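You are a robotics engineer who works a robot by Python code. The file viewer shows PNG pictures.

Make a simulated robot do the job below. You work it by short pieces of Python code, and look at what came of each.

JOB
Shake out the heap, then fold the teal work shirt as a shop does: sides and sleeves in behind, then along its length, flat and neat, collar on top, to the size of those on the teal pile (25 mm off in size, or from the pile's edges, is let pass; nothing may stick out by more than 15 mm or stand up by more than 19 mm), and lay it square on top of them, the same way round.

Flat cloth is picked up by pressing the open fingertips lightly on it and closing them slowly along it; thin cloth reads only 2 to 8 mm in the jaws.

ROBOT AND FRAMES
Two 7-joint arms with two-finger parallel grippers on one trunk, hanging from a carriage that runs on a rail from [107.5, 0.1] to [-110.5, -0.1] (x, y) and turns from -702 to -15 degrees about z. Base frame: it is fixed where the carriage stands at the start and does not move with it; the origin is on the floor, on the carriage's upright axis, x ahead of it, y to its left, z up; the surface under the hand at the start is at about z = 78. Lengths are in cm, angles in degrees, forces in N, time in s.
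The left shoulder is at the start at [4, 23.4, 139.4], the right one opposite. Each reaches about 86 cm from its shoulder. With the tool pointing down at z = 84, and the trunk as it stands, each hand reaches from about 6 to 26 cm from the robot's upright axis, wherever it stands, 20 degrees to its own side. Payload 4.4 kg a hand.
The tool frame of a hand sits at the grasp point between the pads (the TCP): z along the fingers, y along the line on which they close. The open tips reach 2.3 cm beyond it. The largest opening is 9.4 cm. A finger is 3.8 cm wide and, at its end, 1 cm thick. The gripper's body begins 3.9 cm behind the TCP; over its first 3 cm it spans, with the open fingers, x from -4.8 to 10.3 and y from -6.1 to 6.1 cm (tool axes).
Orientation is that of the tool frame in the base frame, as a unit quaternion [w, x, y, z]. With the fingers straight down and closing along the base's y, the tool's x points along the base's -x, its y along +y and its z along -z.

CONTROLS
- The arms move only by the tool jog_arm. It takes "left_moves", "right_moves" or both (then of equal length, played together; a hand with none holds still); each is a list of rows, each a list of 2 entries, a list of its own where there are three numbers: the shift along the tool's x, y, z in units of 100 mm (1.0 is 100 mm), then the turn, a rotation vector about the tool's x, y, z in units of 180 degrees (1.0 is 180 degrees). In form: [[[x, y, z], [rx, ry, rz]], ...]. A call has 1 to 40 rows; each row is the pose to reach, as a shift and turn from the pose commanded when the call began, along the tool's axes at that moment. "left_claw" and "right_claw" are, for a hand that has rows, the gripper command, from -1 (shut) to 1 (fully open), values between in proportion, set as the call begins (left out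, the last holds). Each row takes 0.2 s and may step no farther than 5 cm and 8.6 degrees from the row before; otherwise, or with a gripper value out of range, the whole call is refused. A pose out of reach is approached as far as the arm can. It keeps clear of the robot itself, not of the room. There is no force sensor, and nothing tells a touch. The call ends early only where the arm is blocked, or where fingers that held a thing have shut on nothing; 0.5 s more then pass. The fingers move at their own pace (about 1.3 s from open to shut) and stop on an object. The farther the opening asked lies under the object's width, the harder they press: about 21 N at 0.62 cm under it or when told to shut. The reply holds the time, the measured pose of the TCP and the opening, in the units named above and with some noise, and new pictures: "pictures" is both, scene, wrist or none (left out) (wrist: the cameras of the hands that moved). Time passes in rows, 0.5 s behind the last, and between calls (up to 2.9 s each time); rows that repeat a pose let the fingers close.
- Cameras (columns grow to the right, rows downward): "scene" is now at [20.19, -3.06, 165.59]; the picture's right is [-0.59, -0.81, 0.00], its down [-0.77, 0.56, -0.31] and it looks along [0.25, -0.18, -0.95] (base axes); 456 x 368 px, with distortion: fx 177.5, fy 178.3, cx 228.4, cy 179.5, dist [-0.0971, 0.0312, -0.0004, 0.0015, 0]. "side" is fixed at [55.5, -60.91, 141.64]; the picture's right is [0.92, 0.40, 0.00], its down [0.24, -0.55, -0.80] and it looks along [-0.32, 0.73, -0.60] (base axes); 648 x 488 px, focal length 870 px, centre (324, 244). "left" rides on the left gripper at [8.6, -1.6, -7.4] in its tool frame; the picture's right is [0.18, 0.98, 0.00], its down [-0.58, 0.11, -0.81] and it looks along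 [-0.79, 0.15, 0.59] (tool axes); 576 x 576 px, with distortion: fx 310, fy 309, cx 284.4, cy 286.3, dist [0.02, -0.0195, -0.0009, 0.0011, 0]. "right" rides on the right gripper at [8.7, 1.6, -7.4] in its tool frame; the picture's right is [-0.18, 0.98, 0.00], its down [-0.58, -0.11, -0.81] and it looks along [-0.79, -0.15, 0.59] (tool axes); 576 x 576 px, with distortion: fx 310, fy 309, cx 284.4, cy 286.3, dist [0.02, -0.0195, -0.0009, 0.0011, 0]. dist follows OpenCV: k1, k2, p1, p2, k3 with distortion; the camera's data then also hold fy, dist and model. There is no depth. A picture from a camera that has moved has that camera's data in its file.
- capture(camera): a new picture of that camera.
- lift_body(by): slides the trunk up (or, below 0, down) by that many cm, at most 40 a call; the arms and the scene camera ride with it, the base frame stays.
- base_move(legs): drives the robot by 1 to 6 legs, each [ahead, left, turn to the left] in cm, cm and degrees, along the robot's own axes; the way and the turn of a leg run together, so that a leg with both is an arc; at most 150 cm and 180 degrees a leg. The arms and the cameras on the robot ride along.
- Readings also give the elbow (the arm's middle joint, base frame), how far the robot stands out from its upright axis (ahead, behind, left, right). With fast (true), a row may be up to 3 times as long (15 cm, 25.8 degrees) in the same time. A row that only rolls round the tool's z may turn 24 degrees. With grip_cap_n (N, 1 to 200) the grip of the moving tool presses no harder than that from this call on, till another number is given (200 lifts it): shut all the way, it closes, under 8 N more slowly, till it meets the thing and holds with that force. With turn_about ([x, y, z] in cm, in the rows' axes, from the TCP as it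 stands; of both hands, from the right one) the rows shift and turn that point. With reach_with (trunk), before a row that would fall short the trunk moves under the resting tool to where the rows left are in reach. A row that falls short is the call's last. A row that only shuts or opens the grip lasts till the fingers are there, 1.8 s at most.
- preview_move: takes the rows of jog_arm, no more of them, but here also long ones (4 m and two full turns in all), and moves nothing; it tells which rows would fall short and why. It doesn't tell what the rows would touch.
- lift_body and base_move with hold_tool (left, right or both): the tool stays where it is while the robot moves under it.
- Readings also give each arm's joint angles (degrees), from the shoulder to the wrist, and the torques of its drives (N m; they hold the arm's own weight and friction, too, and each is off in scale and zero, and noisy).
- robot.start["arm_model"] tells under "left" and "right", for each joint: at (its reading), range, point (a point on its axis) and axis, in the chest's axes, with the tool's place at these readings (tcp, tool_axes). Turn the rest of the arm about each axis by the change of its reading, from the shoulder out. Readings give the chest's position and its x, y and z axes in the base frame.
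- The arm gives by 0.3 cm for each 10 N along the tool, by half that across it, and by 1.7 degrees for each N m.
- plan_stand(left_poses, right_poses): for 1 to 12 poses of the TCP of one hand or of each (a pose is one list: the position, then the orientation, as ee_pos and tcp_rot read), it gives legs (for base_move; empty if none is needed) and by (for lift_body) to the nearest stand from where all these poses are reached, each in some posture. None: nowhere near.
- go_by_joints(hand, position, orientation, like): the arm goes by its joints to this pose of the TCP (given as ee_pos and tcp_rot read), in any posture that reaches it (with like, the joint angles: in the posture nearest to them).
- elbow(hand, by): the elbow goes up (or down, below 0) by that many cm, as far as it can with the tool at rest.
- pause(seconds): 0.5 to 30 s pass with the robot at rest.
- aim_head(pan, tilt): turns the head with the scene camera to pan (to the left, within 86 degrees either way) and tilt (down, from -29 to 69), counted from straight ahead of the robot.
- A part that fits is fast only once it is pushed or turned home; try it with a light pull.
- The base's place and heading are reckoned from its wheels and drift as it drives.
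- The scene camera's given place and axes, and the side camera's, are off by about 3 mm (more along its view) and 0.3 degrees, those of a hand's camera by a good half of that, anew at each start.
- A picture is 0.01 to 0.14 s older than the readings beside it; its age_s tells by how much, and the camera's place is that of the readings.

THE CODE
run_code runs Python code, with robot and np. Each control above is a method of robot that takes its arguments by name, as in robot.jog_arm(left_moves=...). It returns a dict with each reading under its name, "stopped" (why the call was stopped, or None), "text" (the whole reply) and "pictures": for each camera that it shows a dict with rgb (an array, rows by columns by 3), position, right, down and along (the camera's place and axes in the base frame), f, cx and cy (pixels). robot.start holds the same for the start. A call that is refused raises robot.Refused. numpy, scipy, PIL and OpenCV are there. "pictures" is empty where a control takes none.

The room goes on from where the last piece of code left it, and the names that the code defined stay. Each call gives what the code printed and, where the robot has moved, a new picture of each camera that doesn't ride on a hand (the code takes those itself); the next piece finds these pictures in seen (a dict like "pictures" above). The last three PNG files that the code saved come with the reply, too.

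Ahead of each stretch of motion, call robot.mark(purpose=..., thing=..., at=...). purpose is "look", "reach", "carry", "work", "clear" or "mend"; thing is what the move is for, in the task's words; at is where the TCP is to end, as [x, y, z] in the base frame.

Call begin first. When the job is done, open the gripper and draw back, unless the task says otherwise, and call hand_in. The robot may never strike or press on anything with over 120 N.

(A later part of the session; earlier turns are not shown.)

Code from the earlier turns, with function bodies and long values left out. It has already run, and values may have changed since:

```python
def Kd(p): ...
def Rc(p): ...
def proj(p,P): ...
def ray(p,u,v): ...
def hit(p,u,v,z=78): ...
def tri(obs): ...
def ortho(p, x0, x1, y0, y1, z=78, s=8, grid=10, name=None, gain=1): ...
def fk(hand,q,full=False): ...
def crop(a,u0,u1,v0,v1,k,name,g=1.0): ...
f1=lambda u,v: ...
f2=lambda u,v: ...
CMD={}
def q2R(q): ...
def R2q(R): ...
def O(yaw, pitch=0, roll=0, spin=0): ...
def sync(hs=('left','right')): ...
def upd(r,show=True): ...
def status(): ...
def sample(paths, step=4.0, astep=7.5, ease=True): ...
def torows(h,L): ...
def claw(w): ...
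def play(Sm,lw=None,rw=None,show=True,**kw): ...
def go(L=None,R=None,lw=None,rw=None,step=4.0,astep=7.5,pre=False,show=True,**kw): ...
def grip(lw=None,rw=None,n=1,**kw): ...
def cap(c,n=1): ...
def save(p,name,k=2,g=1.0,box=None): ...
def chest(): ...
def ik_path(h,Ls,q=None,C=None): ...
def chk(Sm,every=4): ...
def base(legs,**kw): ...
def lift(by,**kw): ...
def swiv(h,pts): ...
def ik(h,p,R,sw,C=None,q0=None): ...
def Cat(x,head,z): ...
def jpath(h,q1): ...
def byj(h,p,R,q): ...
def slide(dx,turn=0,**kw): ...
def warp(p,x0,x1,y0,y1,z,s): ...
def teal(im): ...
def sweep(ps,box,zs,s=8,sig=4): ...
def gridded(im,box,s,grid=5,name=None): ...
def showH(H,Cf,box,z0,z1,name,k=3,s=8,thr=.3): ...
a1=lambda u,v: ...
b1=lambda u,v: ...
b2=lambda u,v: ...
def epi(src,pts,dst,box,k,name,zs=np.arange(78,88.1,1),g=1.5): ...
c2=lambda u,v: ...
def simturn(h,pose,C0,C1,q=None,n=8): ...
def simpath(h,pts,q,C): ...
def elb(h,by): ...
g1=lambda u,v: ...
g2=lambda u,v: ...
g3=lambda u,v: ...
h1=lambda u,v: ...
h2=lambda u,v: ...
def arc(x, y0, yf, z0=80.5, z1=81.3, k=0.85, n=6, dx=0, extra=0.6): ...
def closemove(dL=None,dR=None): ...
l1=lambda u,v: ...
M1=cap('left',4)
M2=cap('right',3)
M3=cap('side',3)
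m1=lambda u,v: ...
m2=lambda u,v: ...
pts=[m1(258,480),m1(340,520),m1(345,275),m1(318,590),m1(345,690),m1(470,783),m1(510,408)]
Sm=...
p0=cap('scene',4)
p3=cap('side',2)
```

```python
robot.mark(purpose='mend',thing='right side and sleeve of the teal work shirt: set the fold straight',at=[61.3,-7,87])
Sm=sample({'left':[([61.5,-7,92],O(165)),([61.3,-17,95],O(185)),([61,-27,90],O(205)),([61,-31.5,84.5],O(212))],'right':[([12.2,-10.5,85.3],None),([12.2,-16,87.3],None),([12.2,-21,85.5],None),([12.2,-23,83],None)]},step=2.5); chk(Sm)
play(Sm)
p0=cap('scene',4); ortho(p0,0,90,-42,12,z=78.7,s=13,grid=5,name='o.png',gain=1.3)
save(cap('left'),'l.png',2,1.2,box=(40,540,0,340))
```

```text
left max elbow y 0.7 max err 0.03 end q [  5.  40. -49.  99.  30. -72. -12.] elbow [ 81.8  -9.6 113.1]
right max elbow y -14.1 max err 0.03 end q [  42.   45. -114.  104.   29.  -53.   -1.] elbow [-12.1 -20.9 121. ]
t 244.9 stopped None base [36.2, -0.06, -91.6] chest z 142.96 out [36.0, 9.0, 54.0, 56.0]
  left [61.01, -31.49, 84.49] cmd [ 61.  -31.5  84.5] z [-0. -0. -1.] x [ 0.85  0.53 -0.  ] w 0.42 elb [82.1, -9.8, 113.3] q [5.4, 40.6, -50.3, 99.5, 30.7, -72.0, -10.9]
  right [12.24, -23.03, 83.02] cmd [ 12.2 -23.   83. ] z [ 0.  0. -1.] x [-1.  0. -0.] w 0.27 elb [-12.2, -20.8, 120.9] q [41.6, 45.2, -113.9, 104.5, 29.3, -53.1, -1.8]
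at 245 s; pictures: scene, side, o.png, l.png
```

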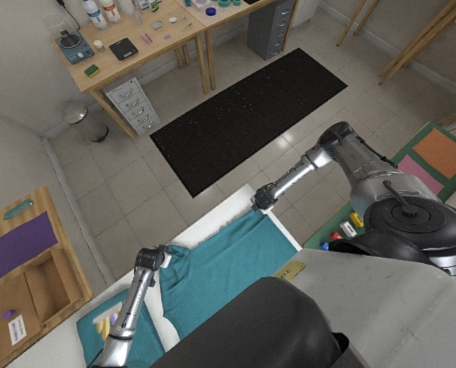

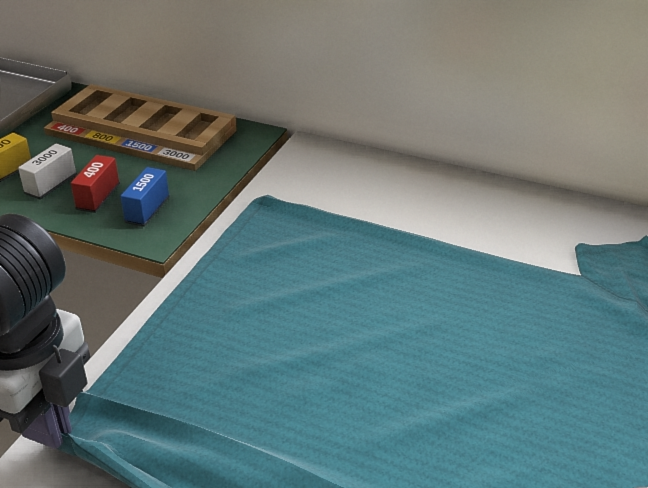

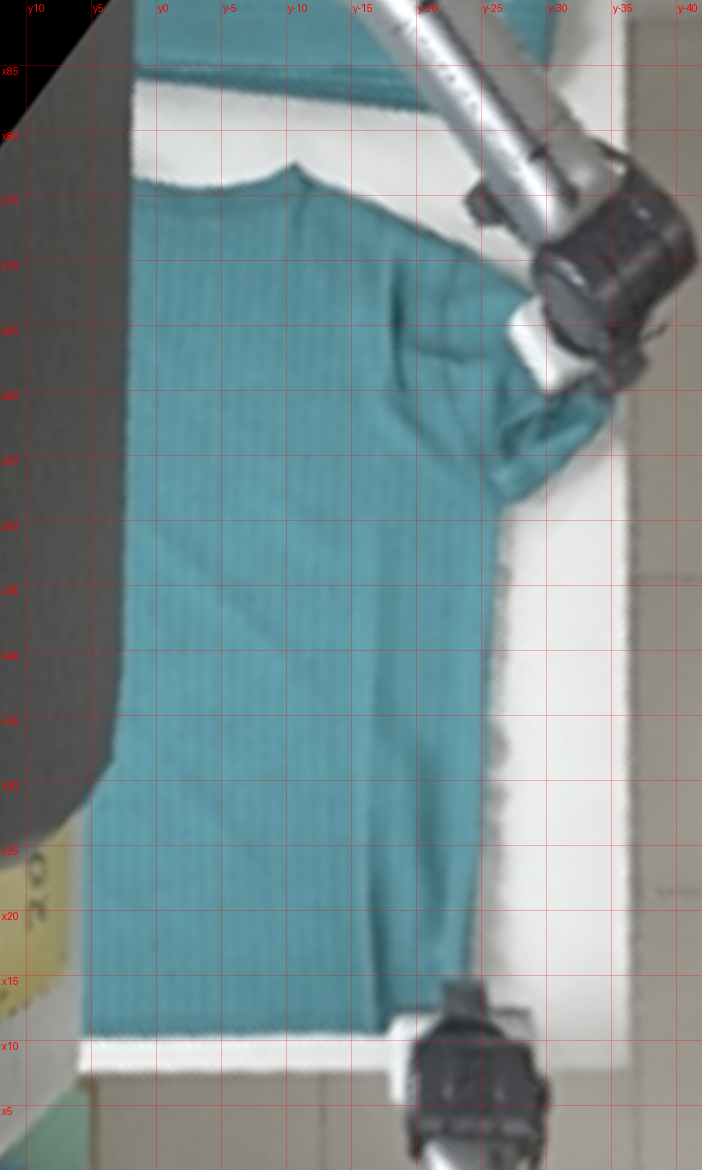

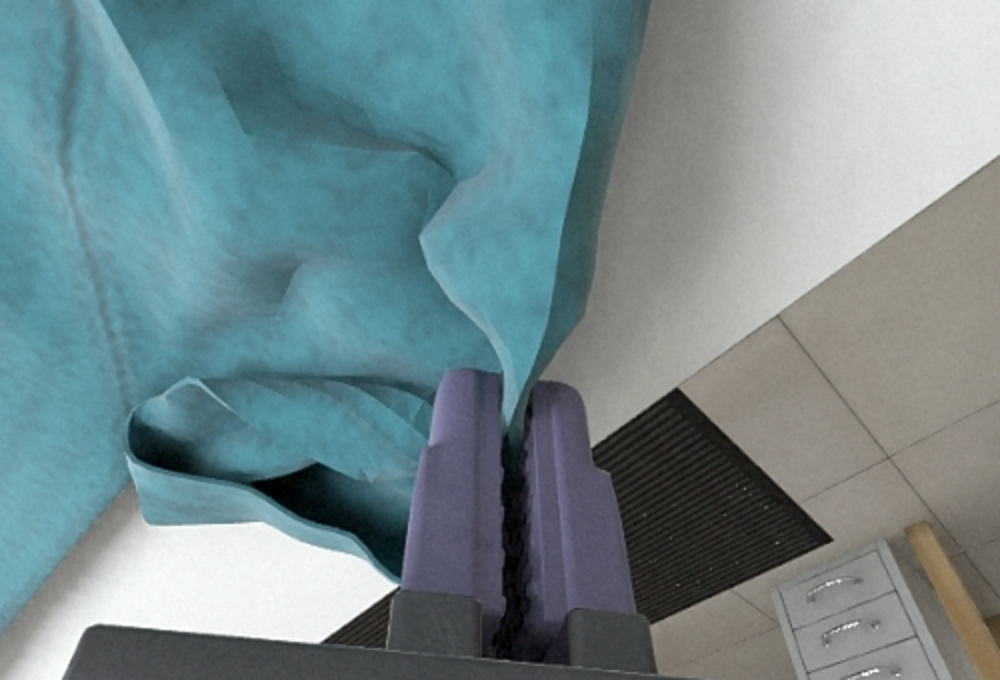

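```python
go(L=[([61.3,-33.6,82.3],O(214)),([61.3,-34,80.9],None)],R=[([12.2,-24.7,81.8],None),([12.2,-25,81.0],None)],step=1.5,show=False)
grip(lw=3,show=False)
Sm=sample({'left':[([61.3,-34,85],None),([63,-30,91],O(190))]},step=3); chk(Sm)
play(Sm,lw=8)
N1=cap('left',4); save(N1,'l.png',3,1.2,box=(100,500,0,340))
N0=cap('scene',4); ortho(N0,0,90,-42,12,z=78.7,s=13,grid=5,name='o.png',gain=1.3)
ortho(N1,44,72,-40,-12,z=79.2,s=32,grid=2,name='o1.png')
```

```text
left max elbow y -10.4 max err 0.02 end q [  8.  51. -54. 113.  36. -76. -26.] elbow [ 86.9 -10.4 117.8]
t 249.4 stopped None base [36.2, -0.06, -91.6] chest z 142.96 out [35.0, 9.0, 59.0, 55.0]
  left [62.97, -30.01, 91.07] cmd [ 63. -30.  91.] z [-0.  0. -1.] x [0.99 0.17 0.  ] w 7.98 elb [86.9, -10.5, 117.8] q [7.9, 50.8, -53.6, 113.0, 35.9, -75.7, -26.2]
  right [12.24, -25.03, 81.06] cmd [ 12.2 -25.   81. ] z [ 0.  0. -1.] x [-1.  0. -0.] w 0.27 elb [-10.9, -21.6, 120.1] q [41.7, 42.7, -113.5, 98.5, 32.2, -50.0, -4.5]
at 249 s; pictures: scene, side, l.png, o.png, o1.png
```

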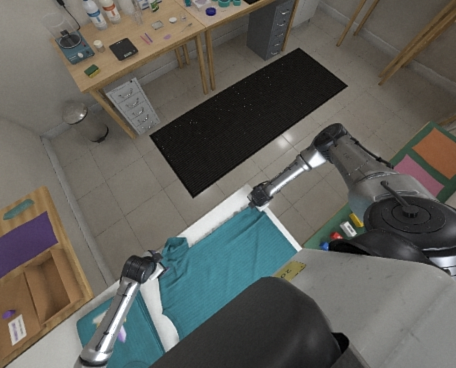

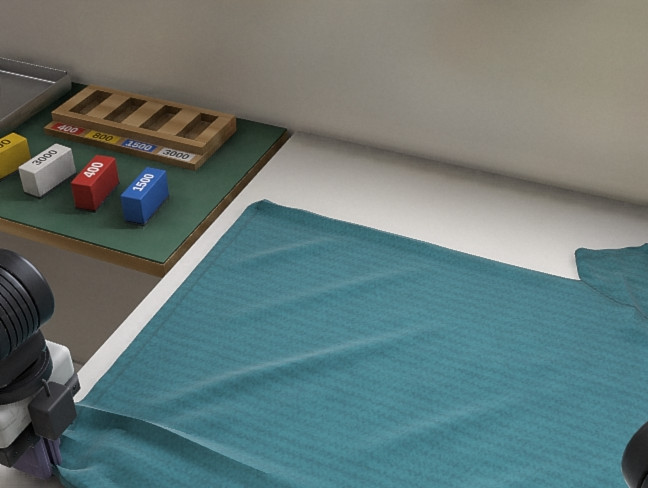

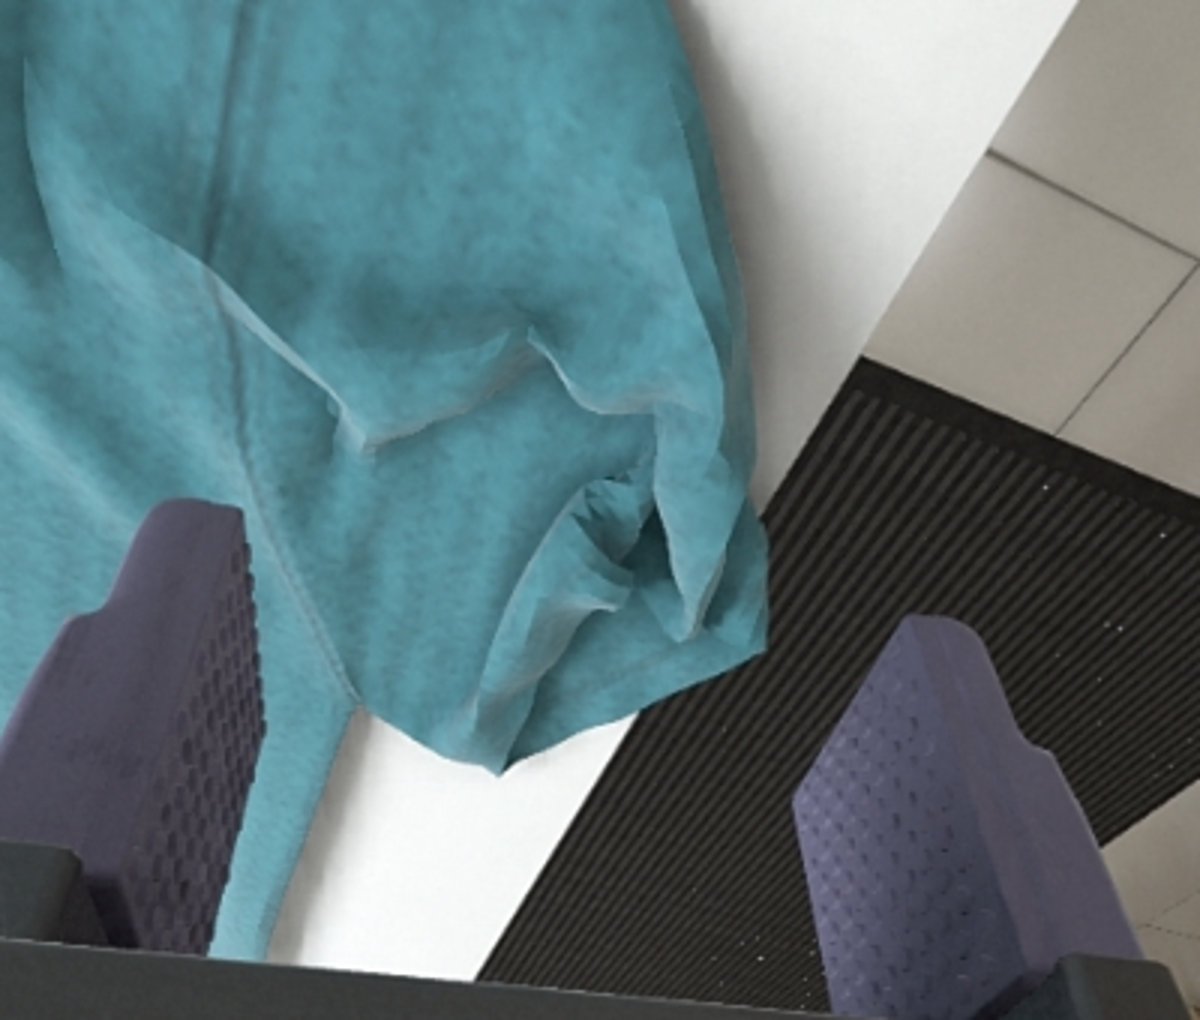

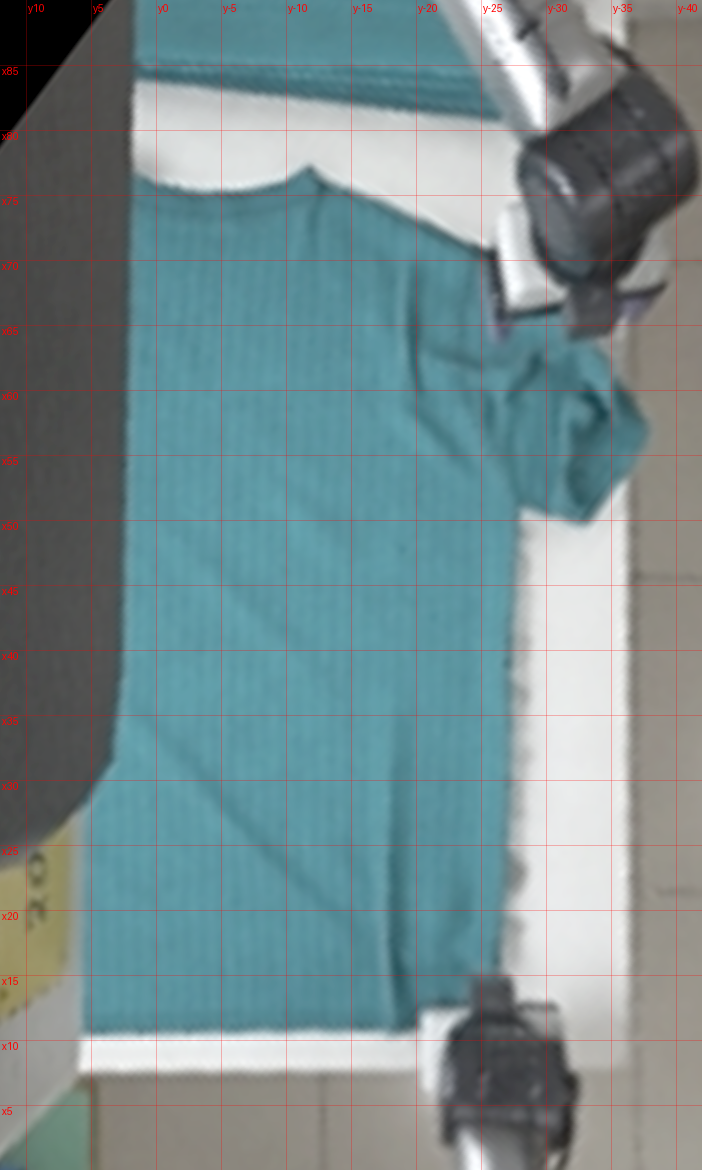

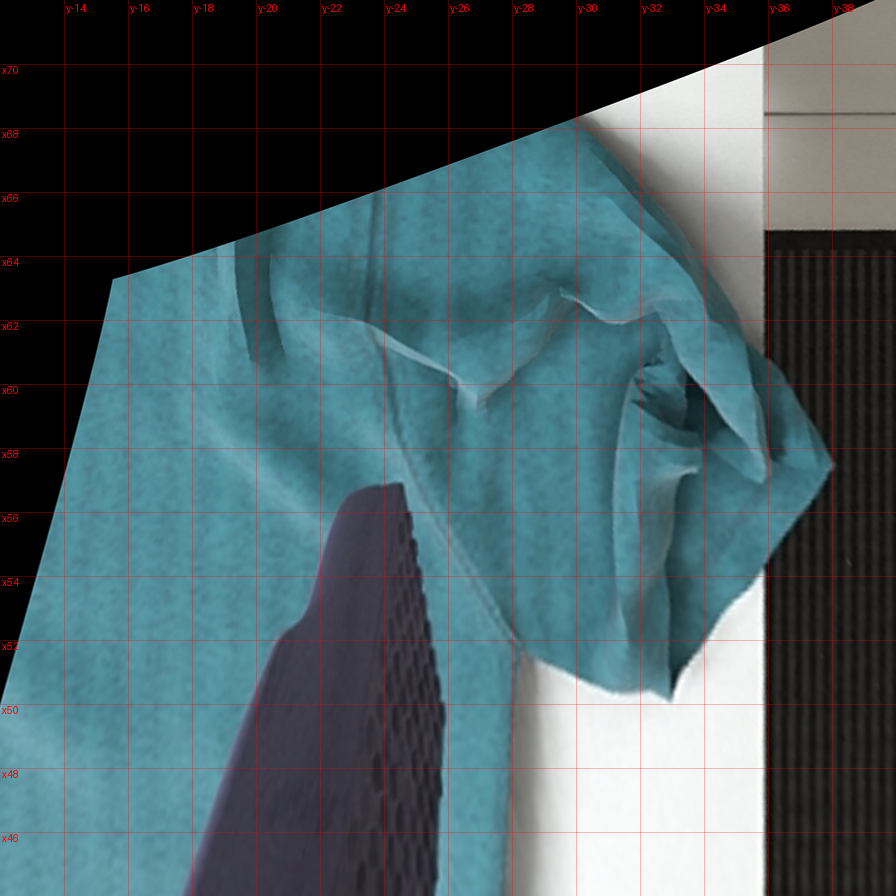

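```python
robot.mark(purpose='reach',thing='right sleeve of the teal work shirt',at=[54.6,-34.3,80.5])
Sm=sample({'left':[([55,-34,85],O(155)),([54.6,-34.3,80.55],None)]},step=2.5); chk(Sm)
play(Sm,lw=4.6,show=False)
save(cap('left'),'l0.png',2,1.2,box=(40,540,0,340))
robot.mark(purpose='work',thing='right side and sleeve of the teal work shirt: fold in',at=[55,-3,82])
closemove([0.3,0.7,0],None)
Sm=sample({'left':[([55,-31.5,85],O(158)),([55.2,-25,89],O(168,0,0)),([55.3,-17,90],O(182,0,15)),([55.4,-9,87.5],O(195,0,35))],
           'right':[([12.2,-24,83.3],None),([12.2,-21,85],O(0,0,0)),([12.2,-17,85.5],O(0,0,-15)),([12.2,-12.5,84.3],O(0,0,-35))]},step=2.2); chk(Sm)
play(Sm)
p0=cap('scene',4); ortho(p0,0,90,-42,12,z=78.7,s=13,grid=5,name='o.png',gain=1.3)
save(cap('left'),'l.png',2,1.2,box=(40,540,0,340))
```

```text
left max elbow y -11.1 max err 0.03 end q [ 19.  33. -68.  87.  32. -67. -59.] elbow [ 77.4 -16.6 112.1]
t 252.6 stopped None base [36.2, -0.06, -91.6] chest z 142.96 out [39.0, 9.0, 50.0, 55.0]
  left [54.87, -33.6, 80.65] cmd [ 54.9 -33.6  80.6] z [-0.  0. -1.] x [ 0.91 -0.42 -0.  ] w 0.57 elb [77.9, -16.2, 112.2] q [18.1, 33.9, -67.7, 88.1, 32.3, -66.6, -59.0]
  right [12.25, -25.03, 81.05] cmd [ 12.2 -25.   81. ] z [ 0.  0. -1.] x [-1.  0. -0.] w 0.27 elb [-10.9, -21.6, 120.1] q [41.7, 42.7, -113.5, 98.5, 32.2, -50.0, -4.5]
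left max elbow y 6.3 max err 0.05 end q [-24.  40. -67. 115. -45. -75.  13.] elbow [ 81.9   6.3 114.7]
right max elbow y -9.8 max err 0.02 end q [  18.   48. -114.  110.  -36.  -73.   29.] elbow [-13.4  -9.8 116.8]
t 256.5 stopped None base [36.2, -0.05, -91.6] chest z 143.03 out [27.0, 14.0, 53.0, 57.0]
  left [55.4, -8.96, 87.51] cmd [55.4 -9.  87.5] z [ 0.15 -0.55 -0.82] x [0.97 0.26 0.01] w 0.34 elb [81.8, 6.5, 114.7] q [-24.4, 40.0, -66.6, 115.2, -45.3, -74.9, 12.5]
  right [12.24, -12.52, 84.37] cmd [ 12.2 -12.5  84.3] z [ 0.   -0.57 -0.82] x [-1. -0. -0.] w 0.27 elb [-13.4, -10.0, 116.9] q [18.0, 48.2, -114.1, 110.1, -36.0, -73.0, 29.6]
at 257 s; pictures: scene, side, l0.png, o.png, l.png
```

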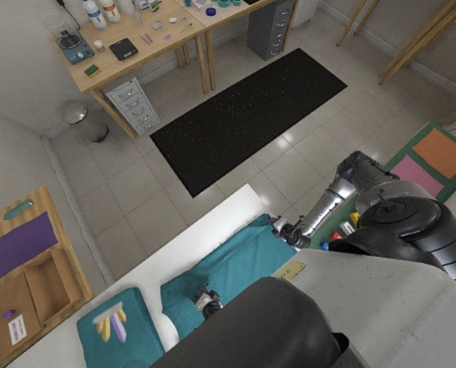

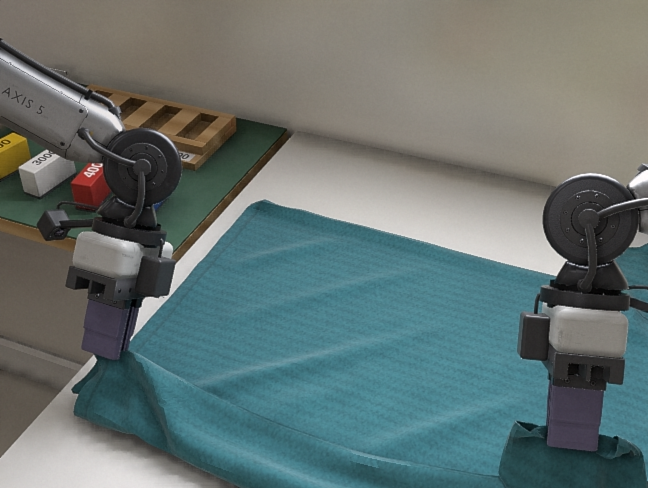

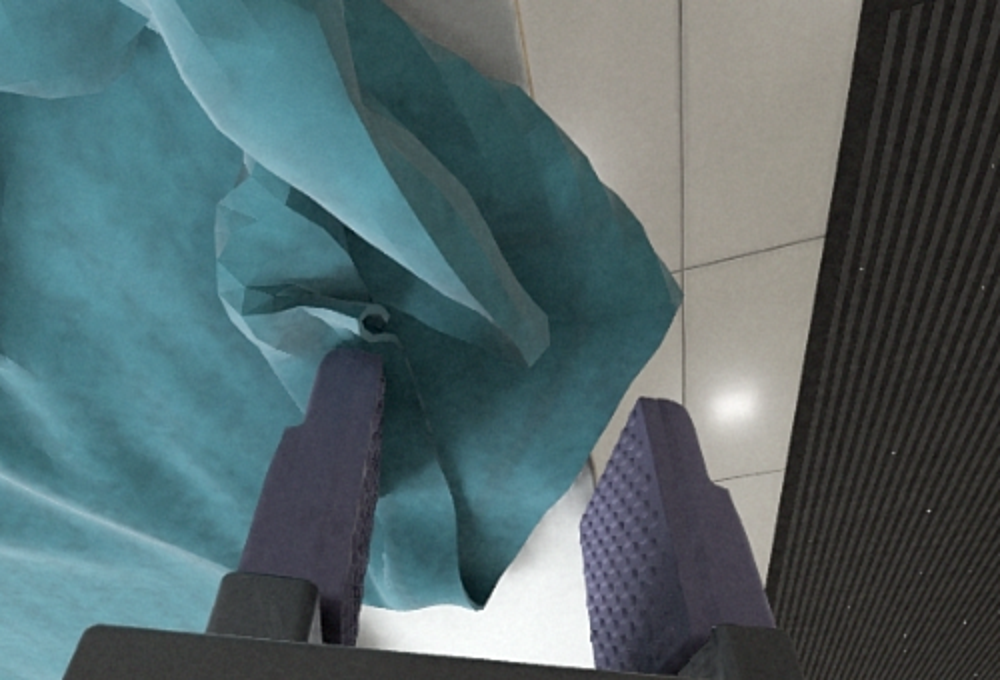

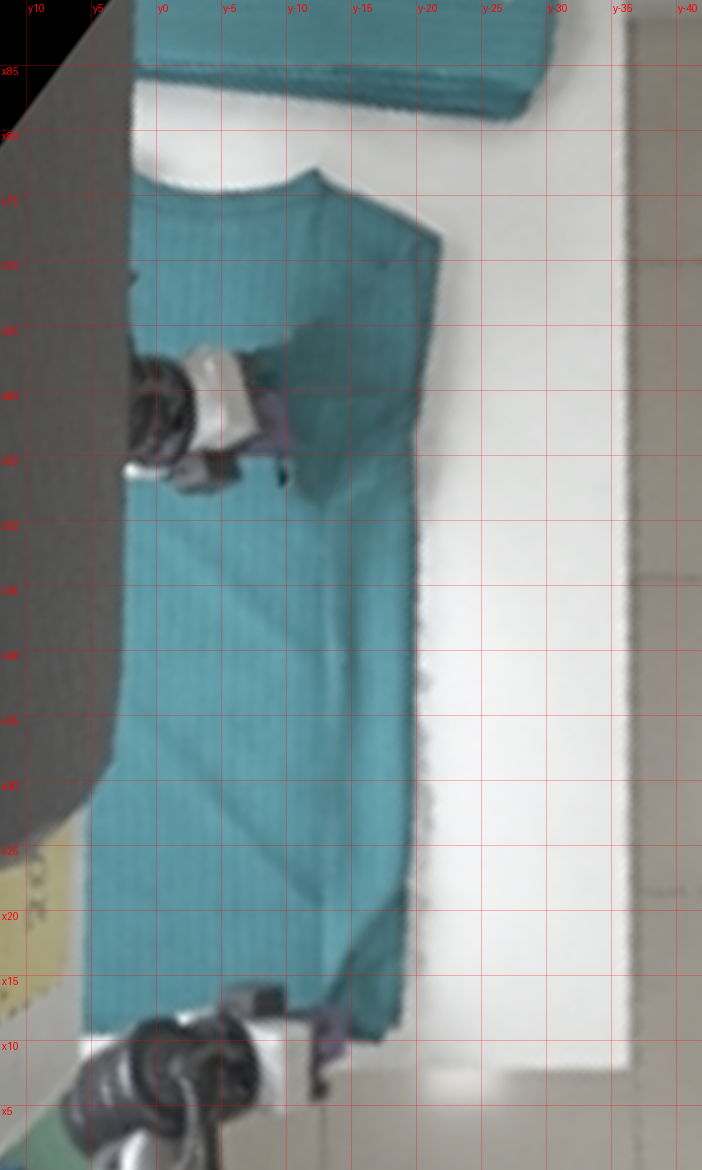

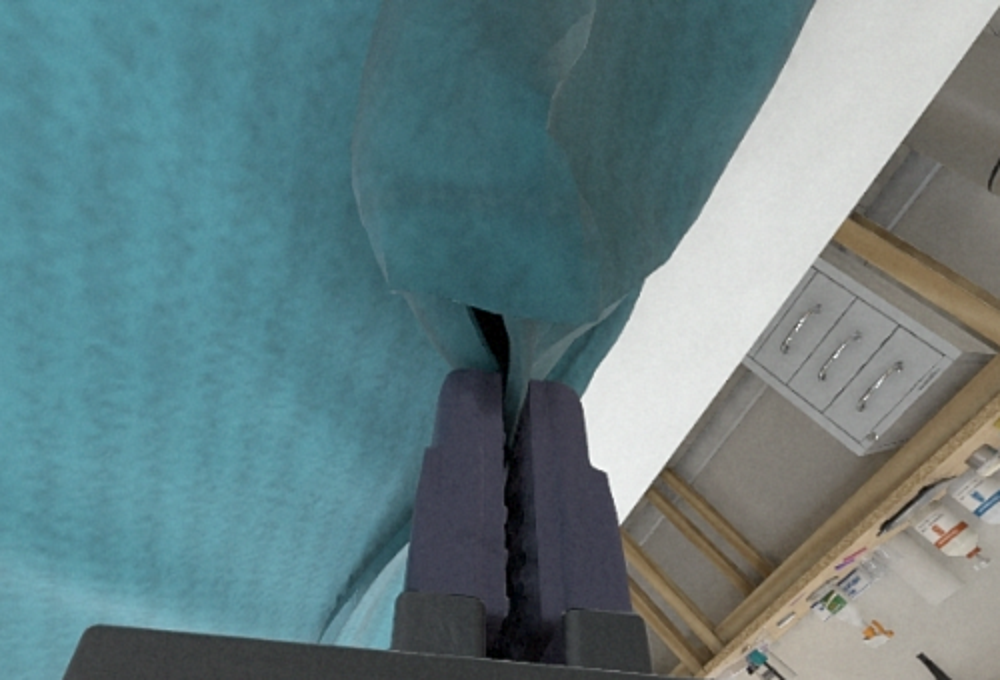

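```python
Sm=sample({'left':[([55,-5.3,85.3],O(202,0,45)),([54.8,-2.9,83.0],O(205,0,50))],'right':[([12.2,-10,83.2],O(0,0,-45)),([12.2,-8.3,82.1],O(0,0,-50))]},step=1.8); chk(Sm)
play(Sm)
p0=cap('scene',4); ortho(p0,0,90,-42,12,z=78.7,s=13,grid=5,name='o.png',gain=1.3)
save(cap('left'),'l.png',2,1.2,box=(40,540,0,340))
```

```text
left max elbow y 11.0 max err 0.05 end q [-30.  29. -68.  95. -68. -82.  34.] elbow [ 75.8  11.  112.8]
right max elbow y -6.2 max err 0.03 end q [   9.   42. -115.   97.  -55.  -83.   41.] elbow [-10.5  -6.2 113.7]
t 258.2 stopped None base [36.2, -0.05, -91.6] chest z 143.03 out [27.0, 19.0, 47.0, 55.0]
  left [54.83, -2.91, 83.06] cmd [54.8 -2.9 83. ] z [ 0.32 -0.69 -0.64] x [0.91 0.42 0.01] w 0.34 elb [75.8, 11.1, 112.9] q [-29.9, 29.2, -67.3, 94.7, -68.1, -81.6, 33.7]
  right [12.22, -8.35, 82.15] cmd [12.2 -8.3 82.1] z [ 0.   -0.76 -0.65] x [-1. -0.  0.] w 0.27 elb [-10.6, -6.0, 113.8] q [8.7, 42.8, -114.7, 97.6, -55.4, -82.4, 40.1]
at 258 s; pictures: scene, side, o.png, l.png
```

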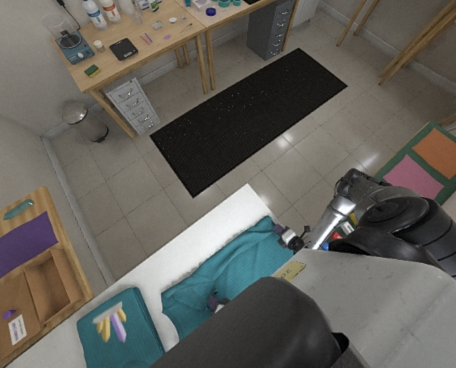

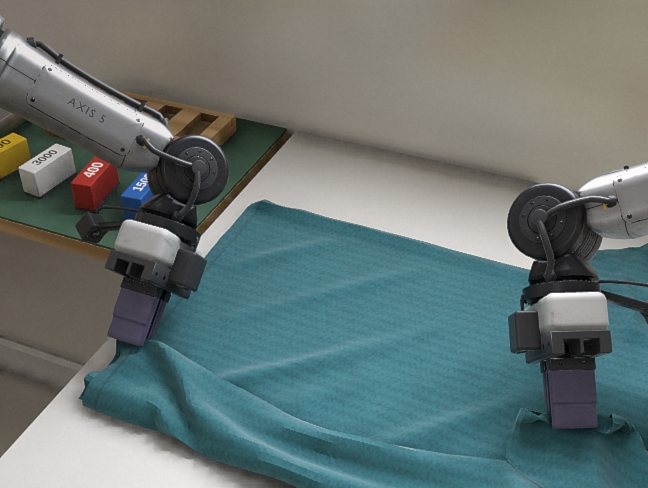

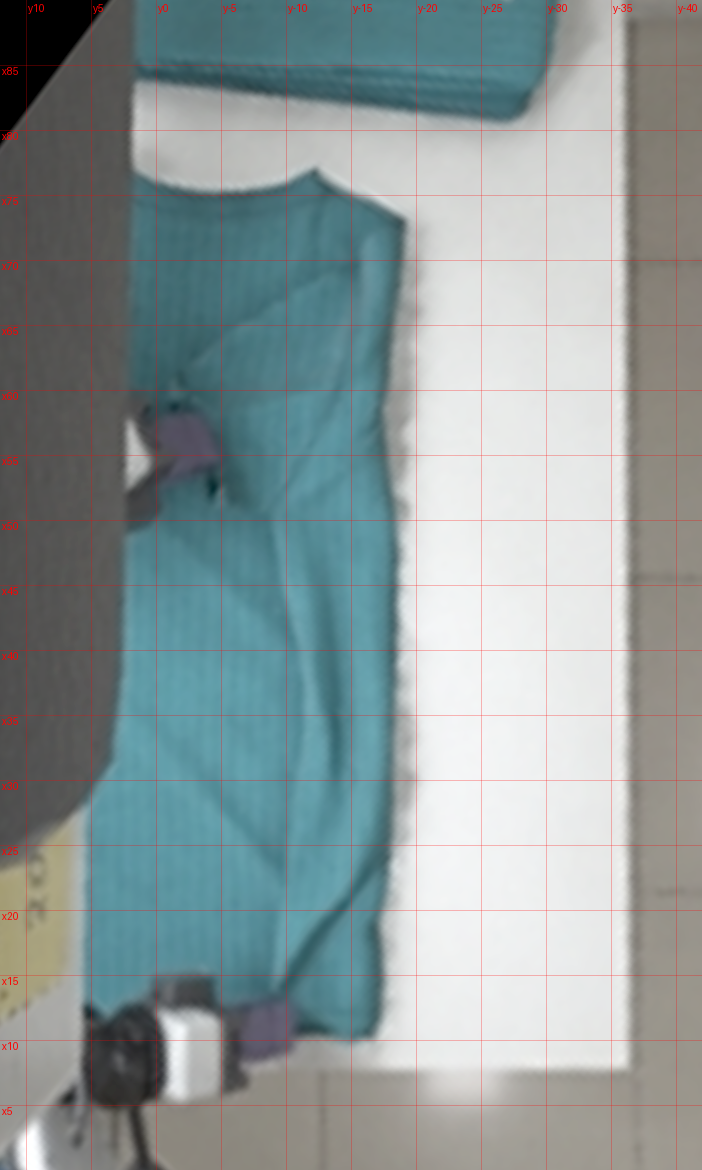

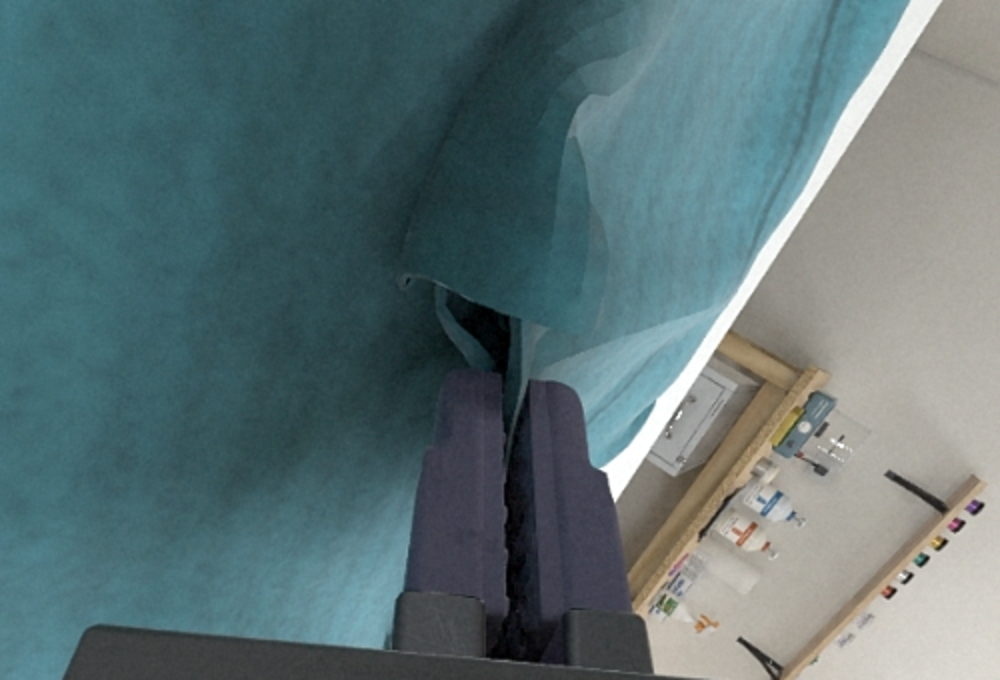

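```python
go(L=[([55.4,-1.7,82.0],None)],R=[([11.6,-7.9,81.8],None)],step=1.2,show=False)
robot.mark(purpose='clear',thing='right side of the teal work shirt',at=[62,8,91])
grip(lw=1.8,rw=1.8,show=False)
def back(h,d): return CMD[h][0]-d*CMD[h][1].as_matrix()[:,2]
Sm=sample({'left':[(back('left',4),None),([64,4,92],O(185,0,10))],'right':[(back('right',4),None),([9,2,90],O(0,0,-10))]},step=2.5); chk(Sm)
play(Sm)
p0=cap('scene',4); ortho(p0,0,90,-42,12,z=78.7,s=13,grid=5,name='o.png',gain=1.3)
P3=cap('side',2); ortho(P3,5,65,-30,30,z=78.7,s=16,grid=5,name='o3.png',gain=1.3)
P1=cap('left',3); save(P1,'l.png',2.4,1.2,box=(40,540,0,340))
```

```text
left max elbow y 13.1 max err 0.04 end q [-34.  61. -71. 127. -30. -64.  11.] elbow [ 91.3   5.4 125.5]
right max elbow y -4.7 max err 0.03 end q [  13.   58. -121.  125.  -25.  -71.   24.] elbow [-17.7  -6.2 121.3]
t 262.7 stopped None base [36.2, -0.06, -91.6] chest z 143.1 out [27.0, 13.0, 62.0, 62.0]
  left [64.05, 3.95, 92.11] cmd [64.  4. 92.] z [ 0.02 -0.17 -0.99] x [1.   0.09 0.  ] w 1.82 elb [91.4, 5.3, 125.6] q [-33.9, 61.5, -70.9, 127.1, -29.8, -64.2, 10.9]
  right [9.07, 1.99, 90.03] cmd [ 9.  2. 90.] z [-0.   -0.17 -0.99] x [-1. -0.  0.] w 1.79 elb [-17.7, -6.2, 121.3] q [13.3, 58.1, -121.3, 124.9, -24.3, -71.3, 24.1]
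at 263 s; pictures: scene, side, o.png, o3.png, l.png
```

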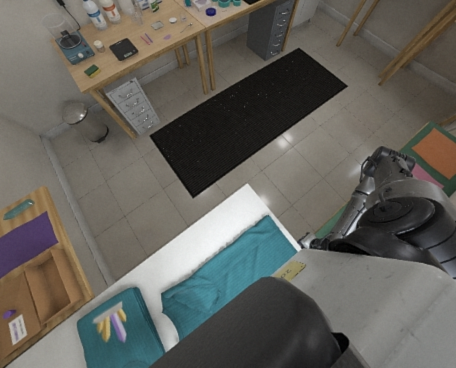

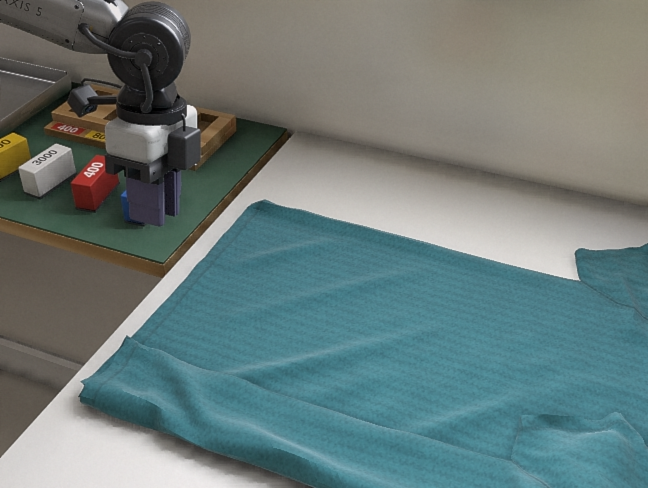

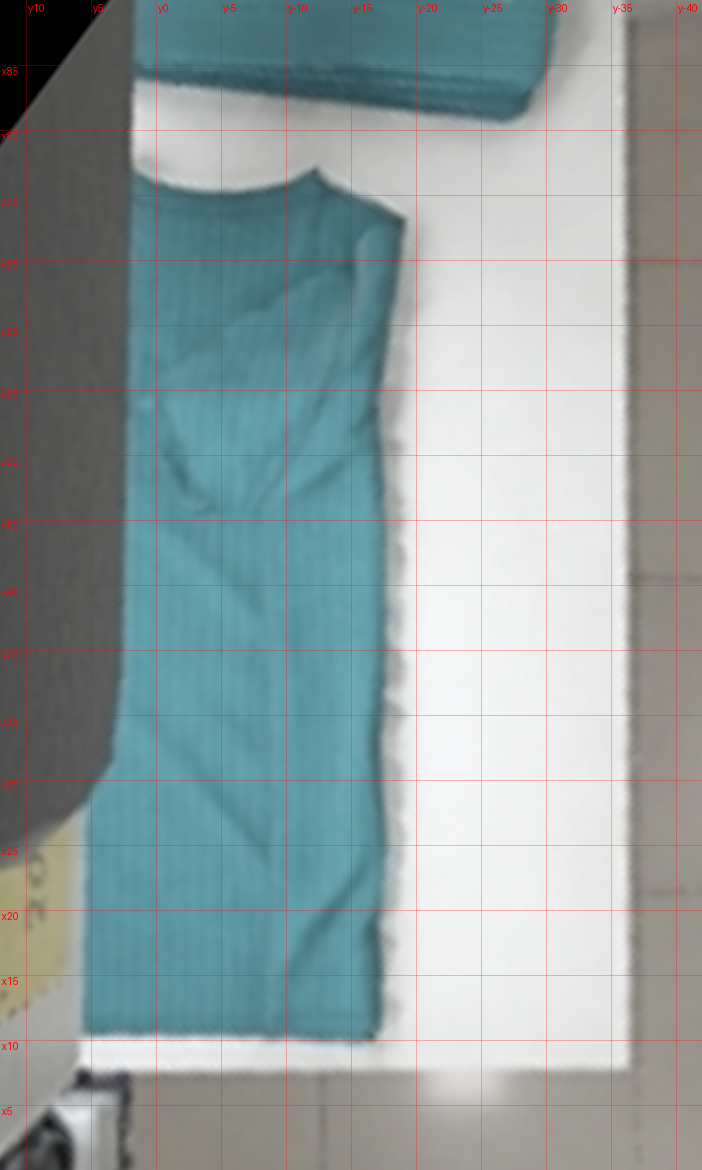

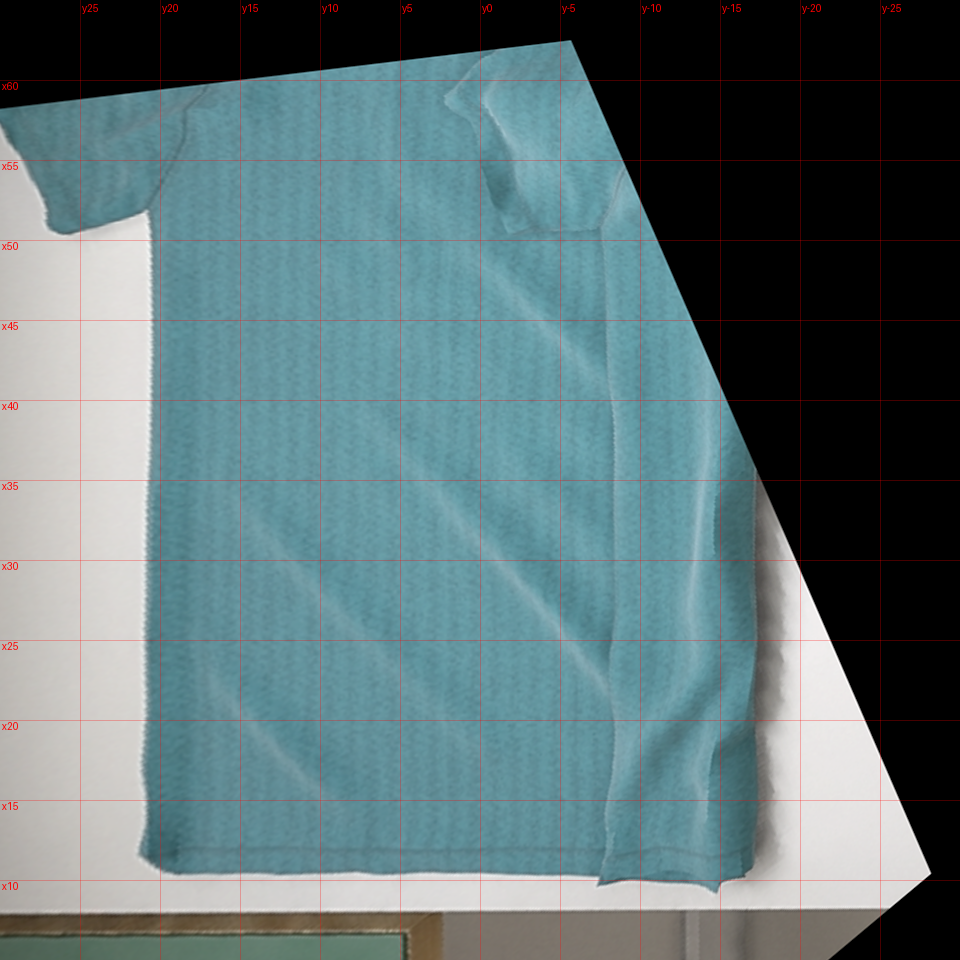

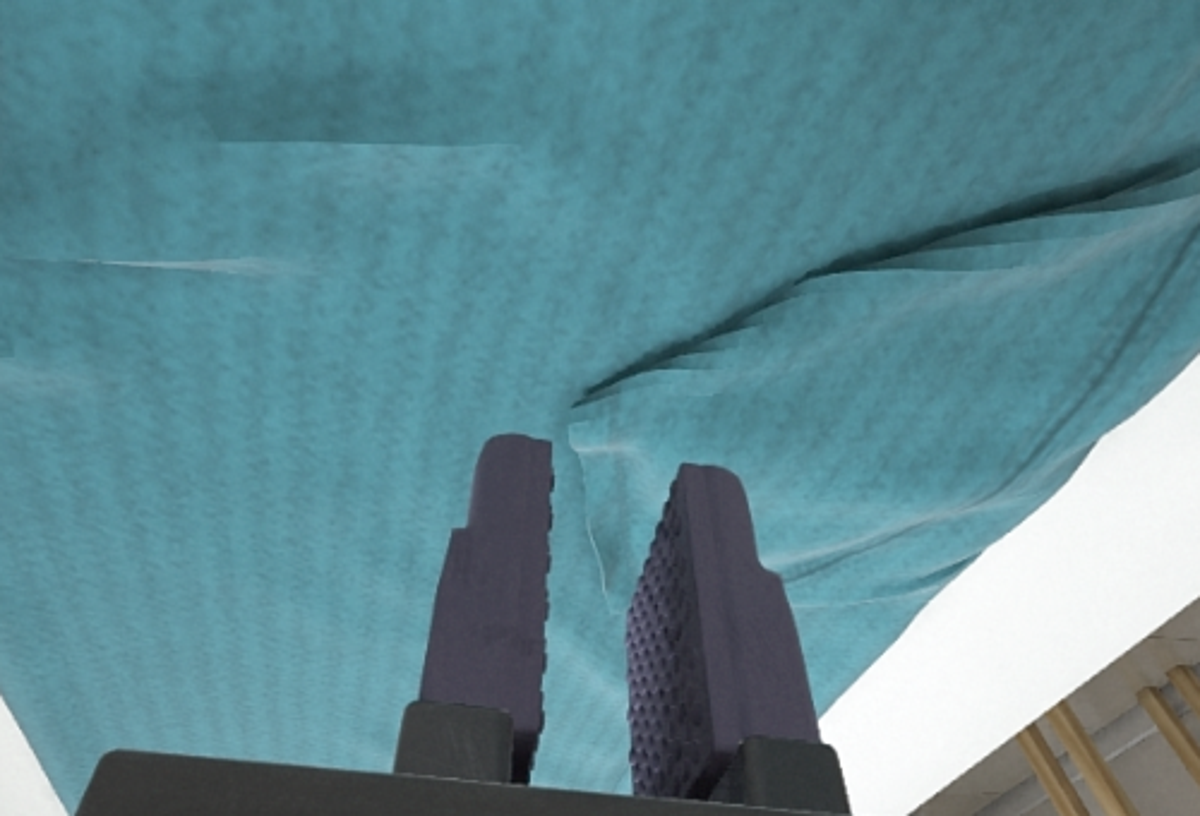

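```python
import inspect
status()
pS=cap('side');pL=cap('left');pR=cap('right');pC=cap('scene')
save(pS,'side.png');save(pL,'left.png');save(pR,'right.png')
```

```text
t 262.7 stopped None base [36.2, -0.06, -91.6] chest z 143.1 out [27.0, 13.0, 62.0, 62.0]
  left [64.05, 3.95, 92.11] cmd [64.  4. 92.] z [ 0.02 -0.17 -0.99] x [1.   0.09 0.  ] w 1.82 elb [91.4, 5.3, 125.6] q [-33.9, 61.5, -70.9, 127.1, -29.8, -64.2, 10.9]
  right [9.07, 1.99, 90.03] cmd [ 9.  2. 90.] z [-0.   -0.17 -0.99] x [-1. -0.  0.] w 1.79 elb [-17.7, -6.2, 121.3] q [13.3, 58.1, -121.3, 124.9, -24.3, -71.3, 24.1]
at 263 s; pictures: side.png, left.png, right.png
```

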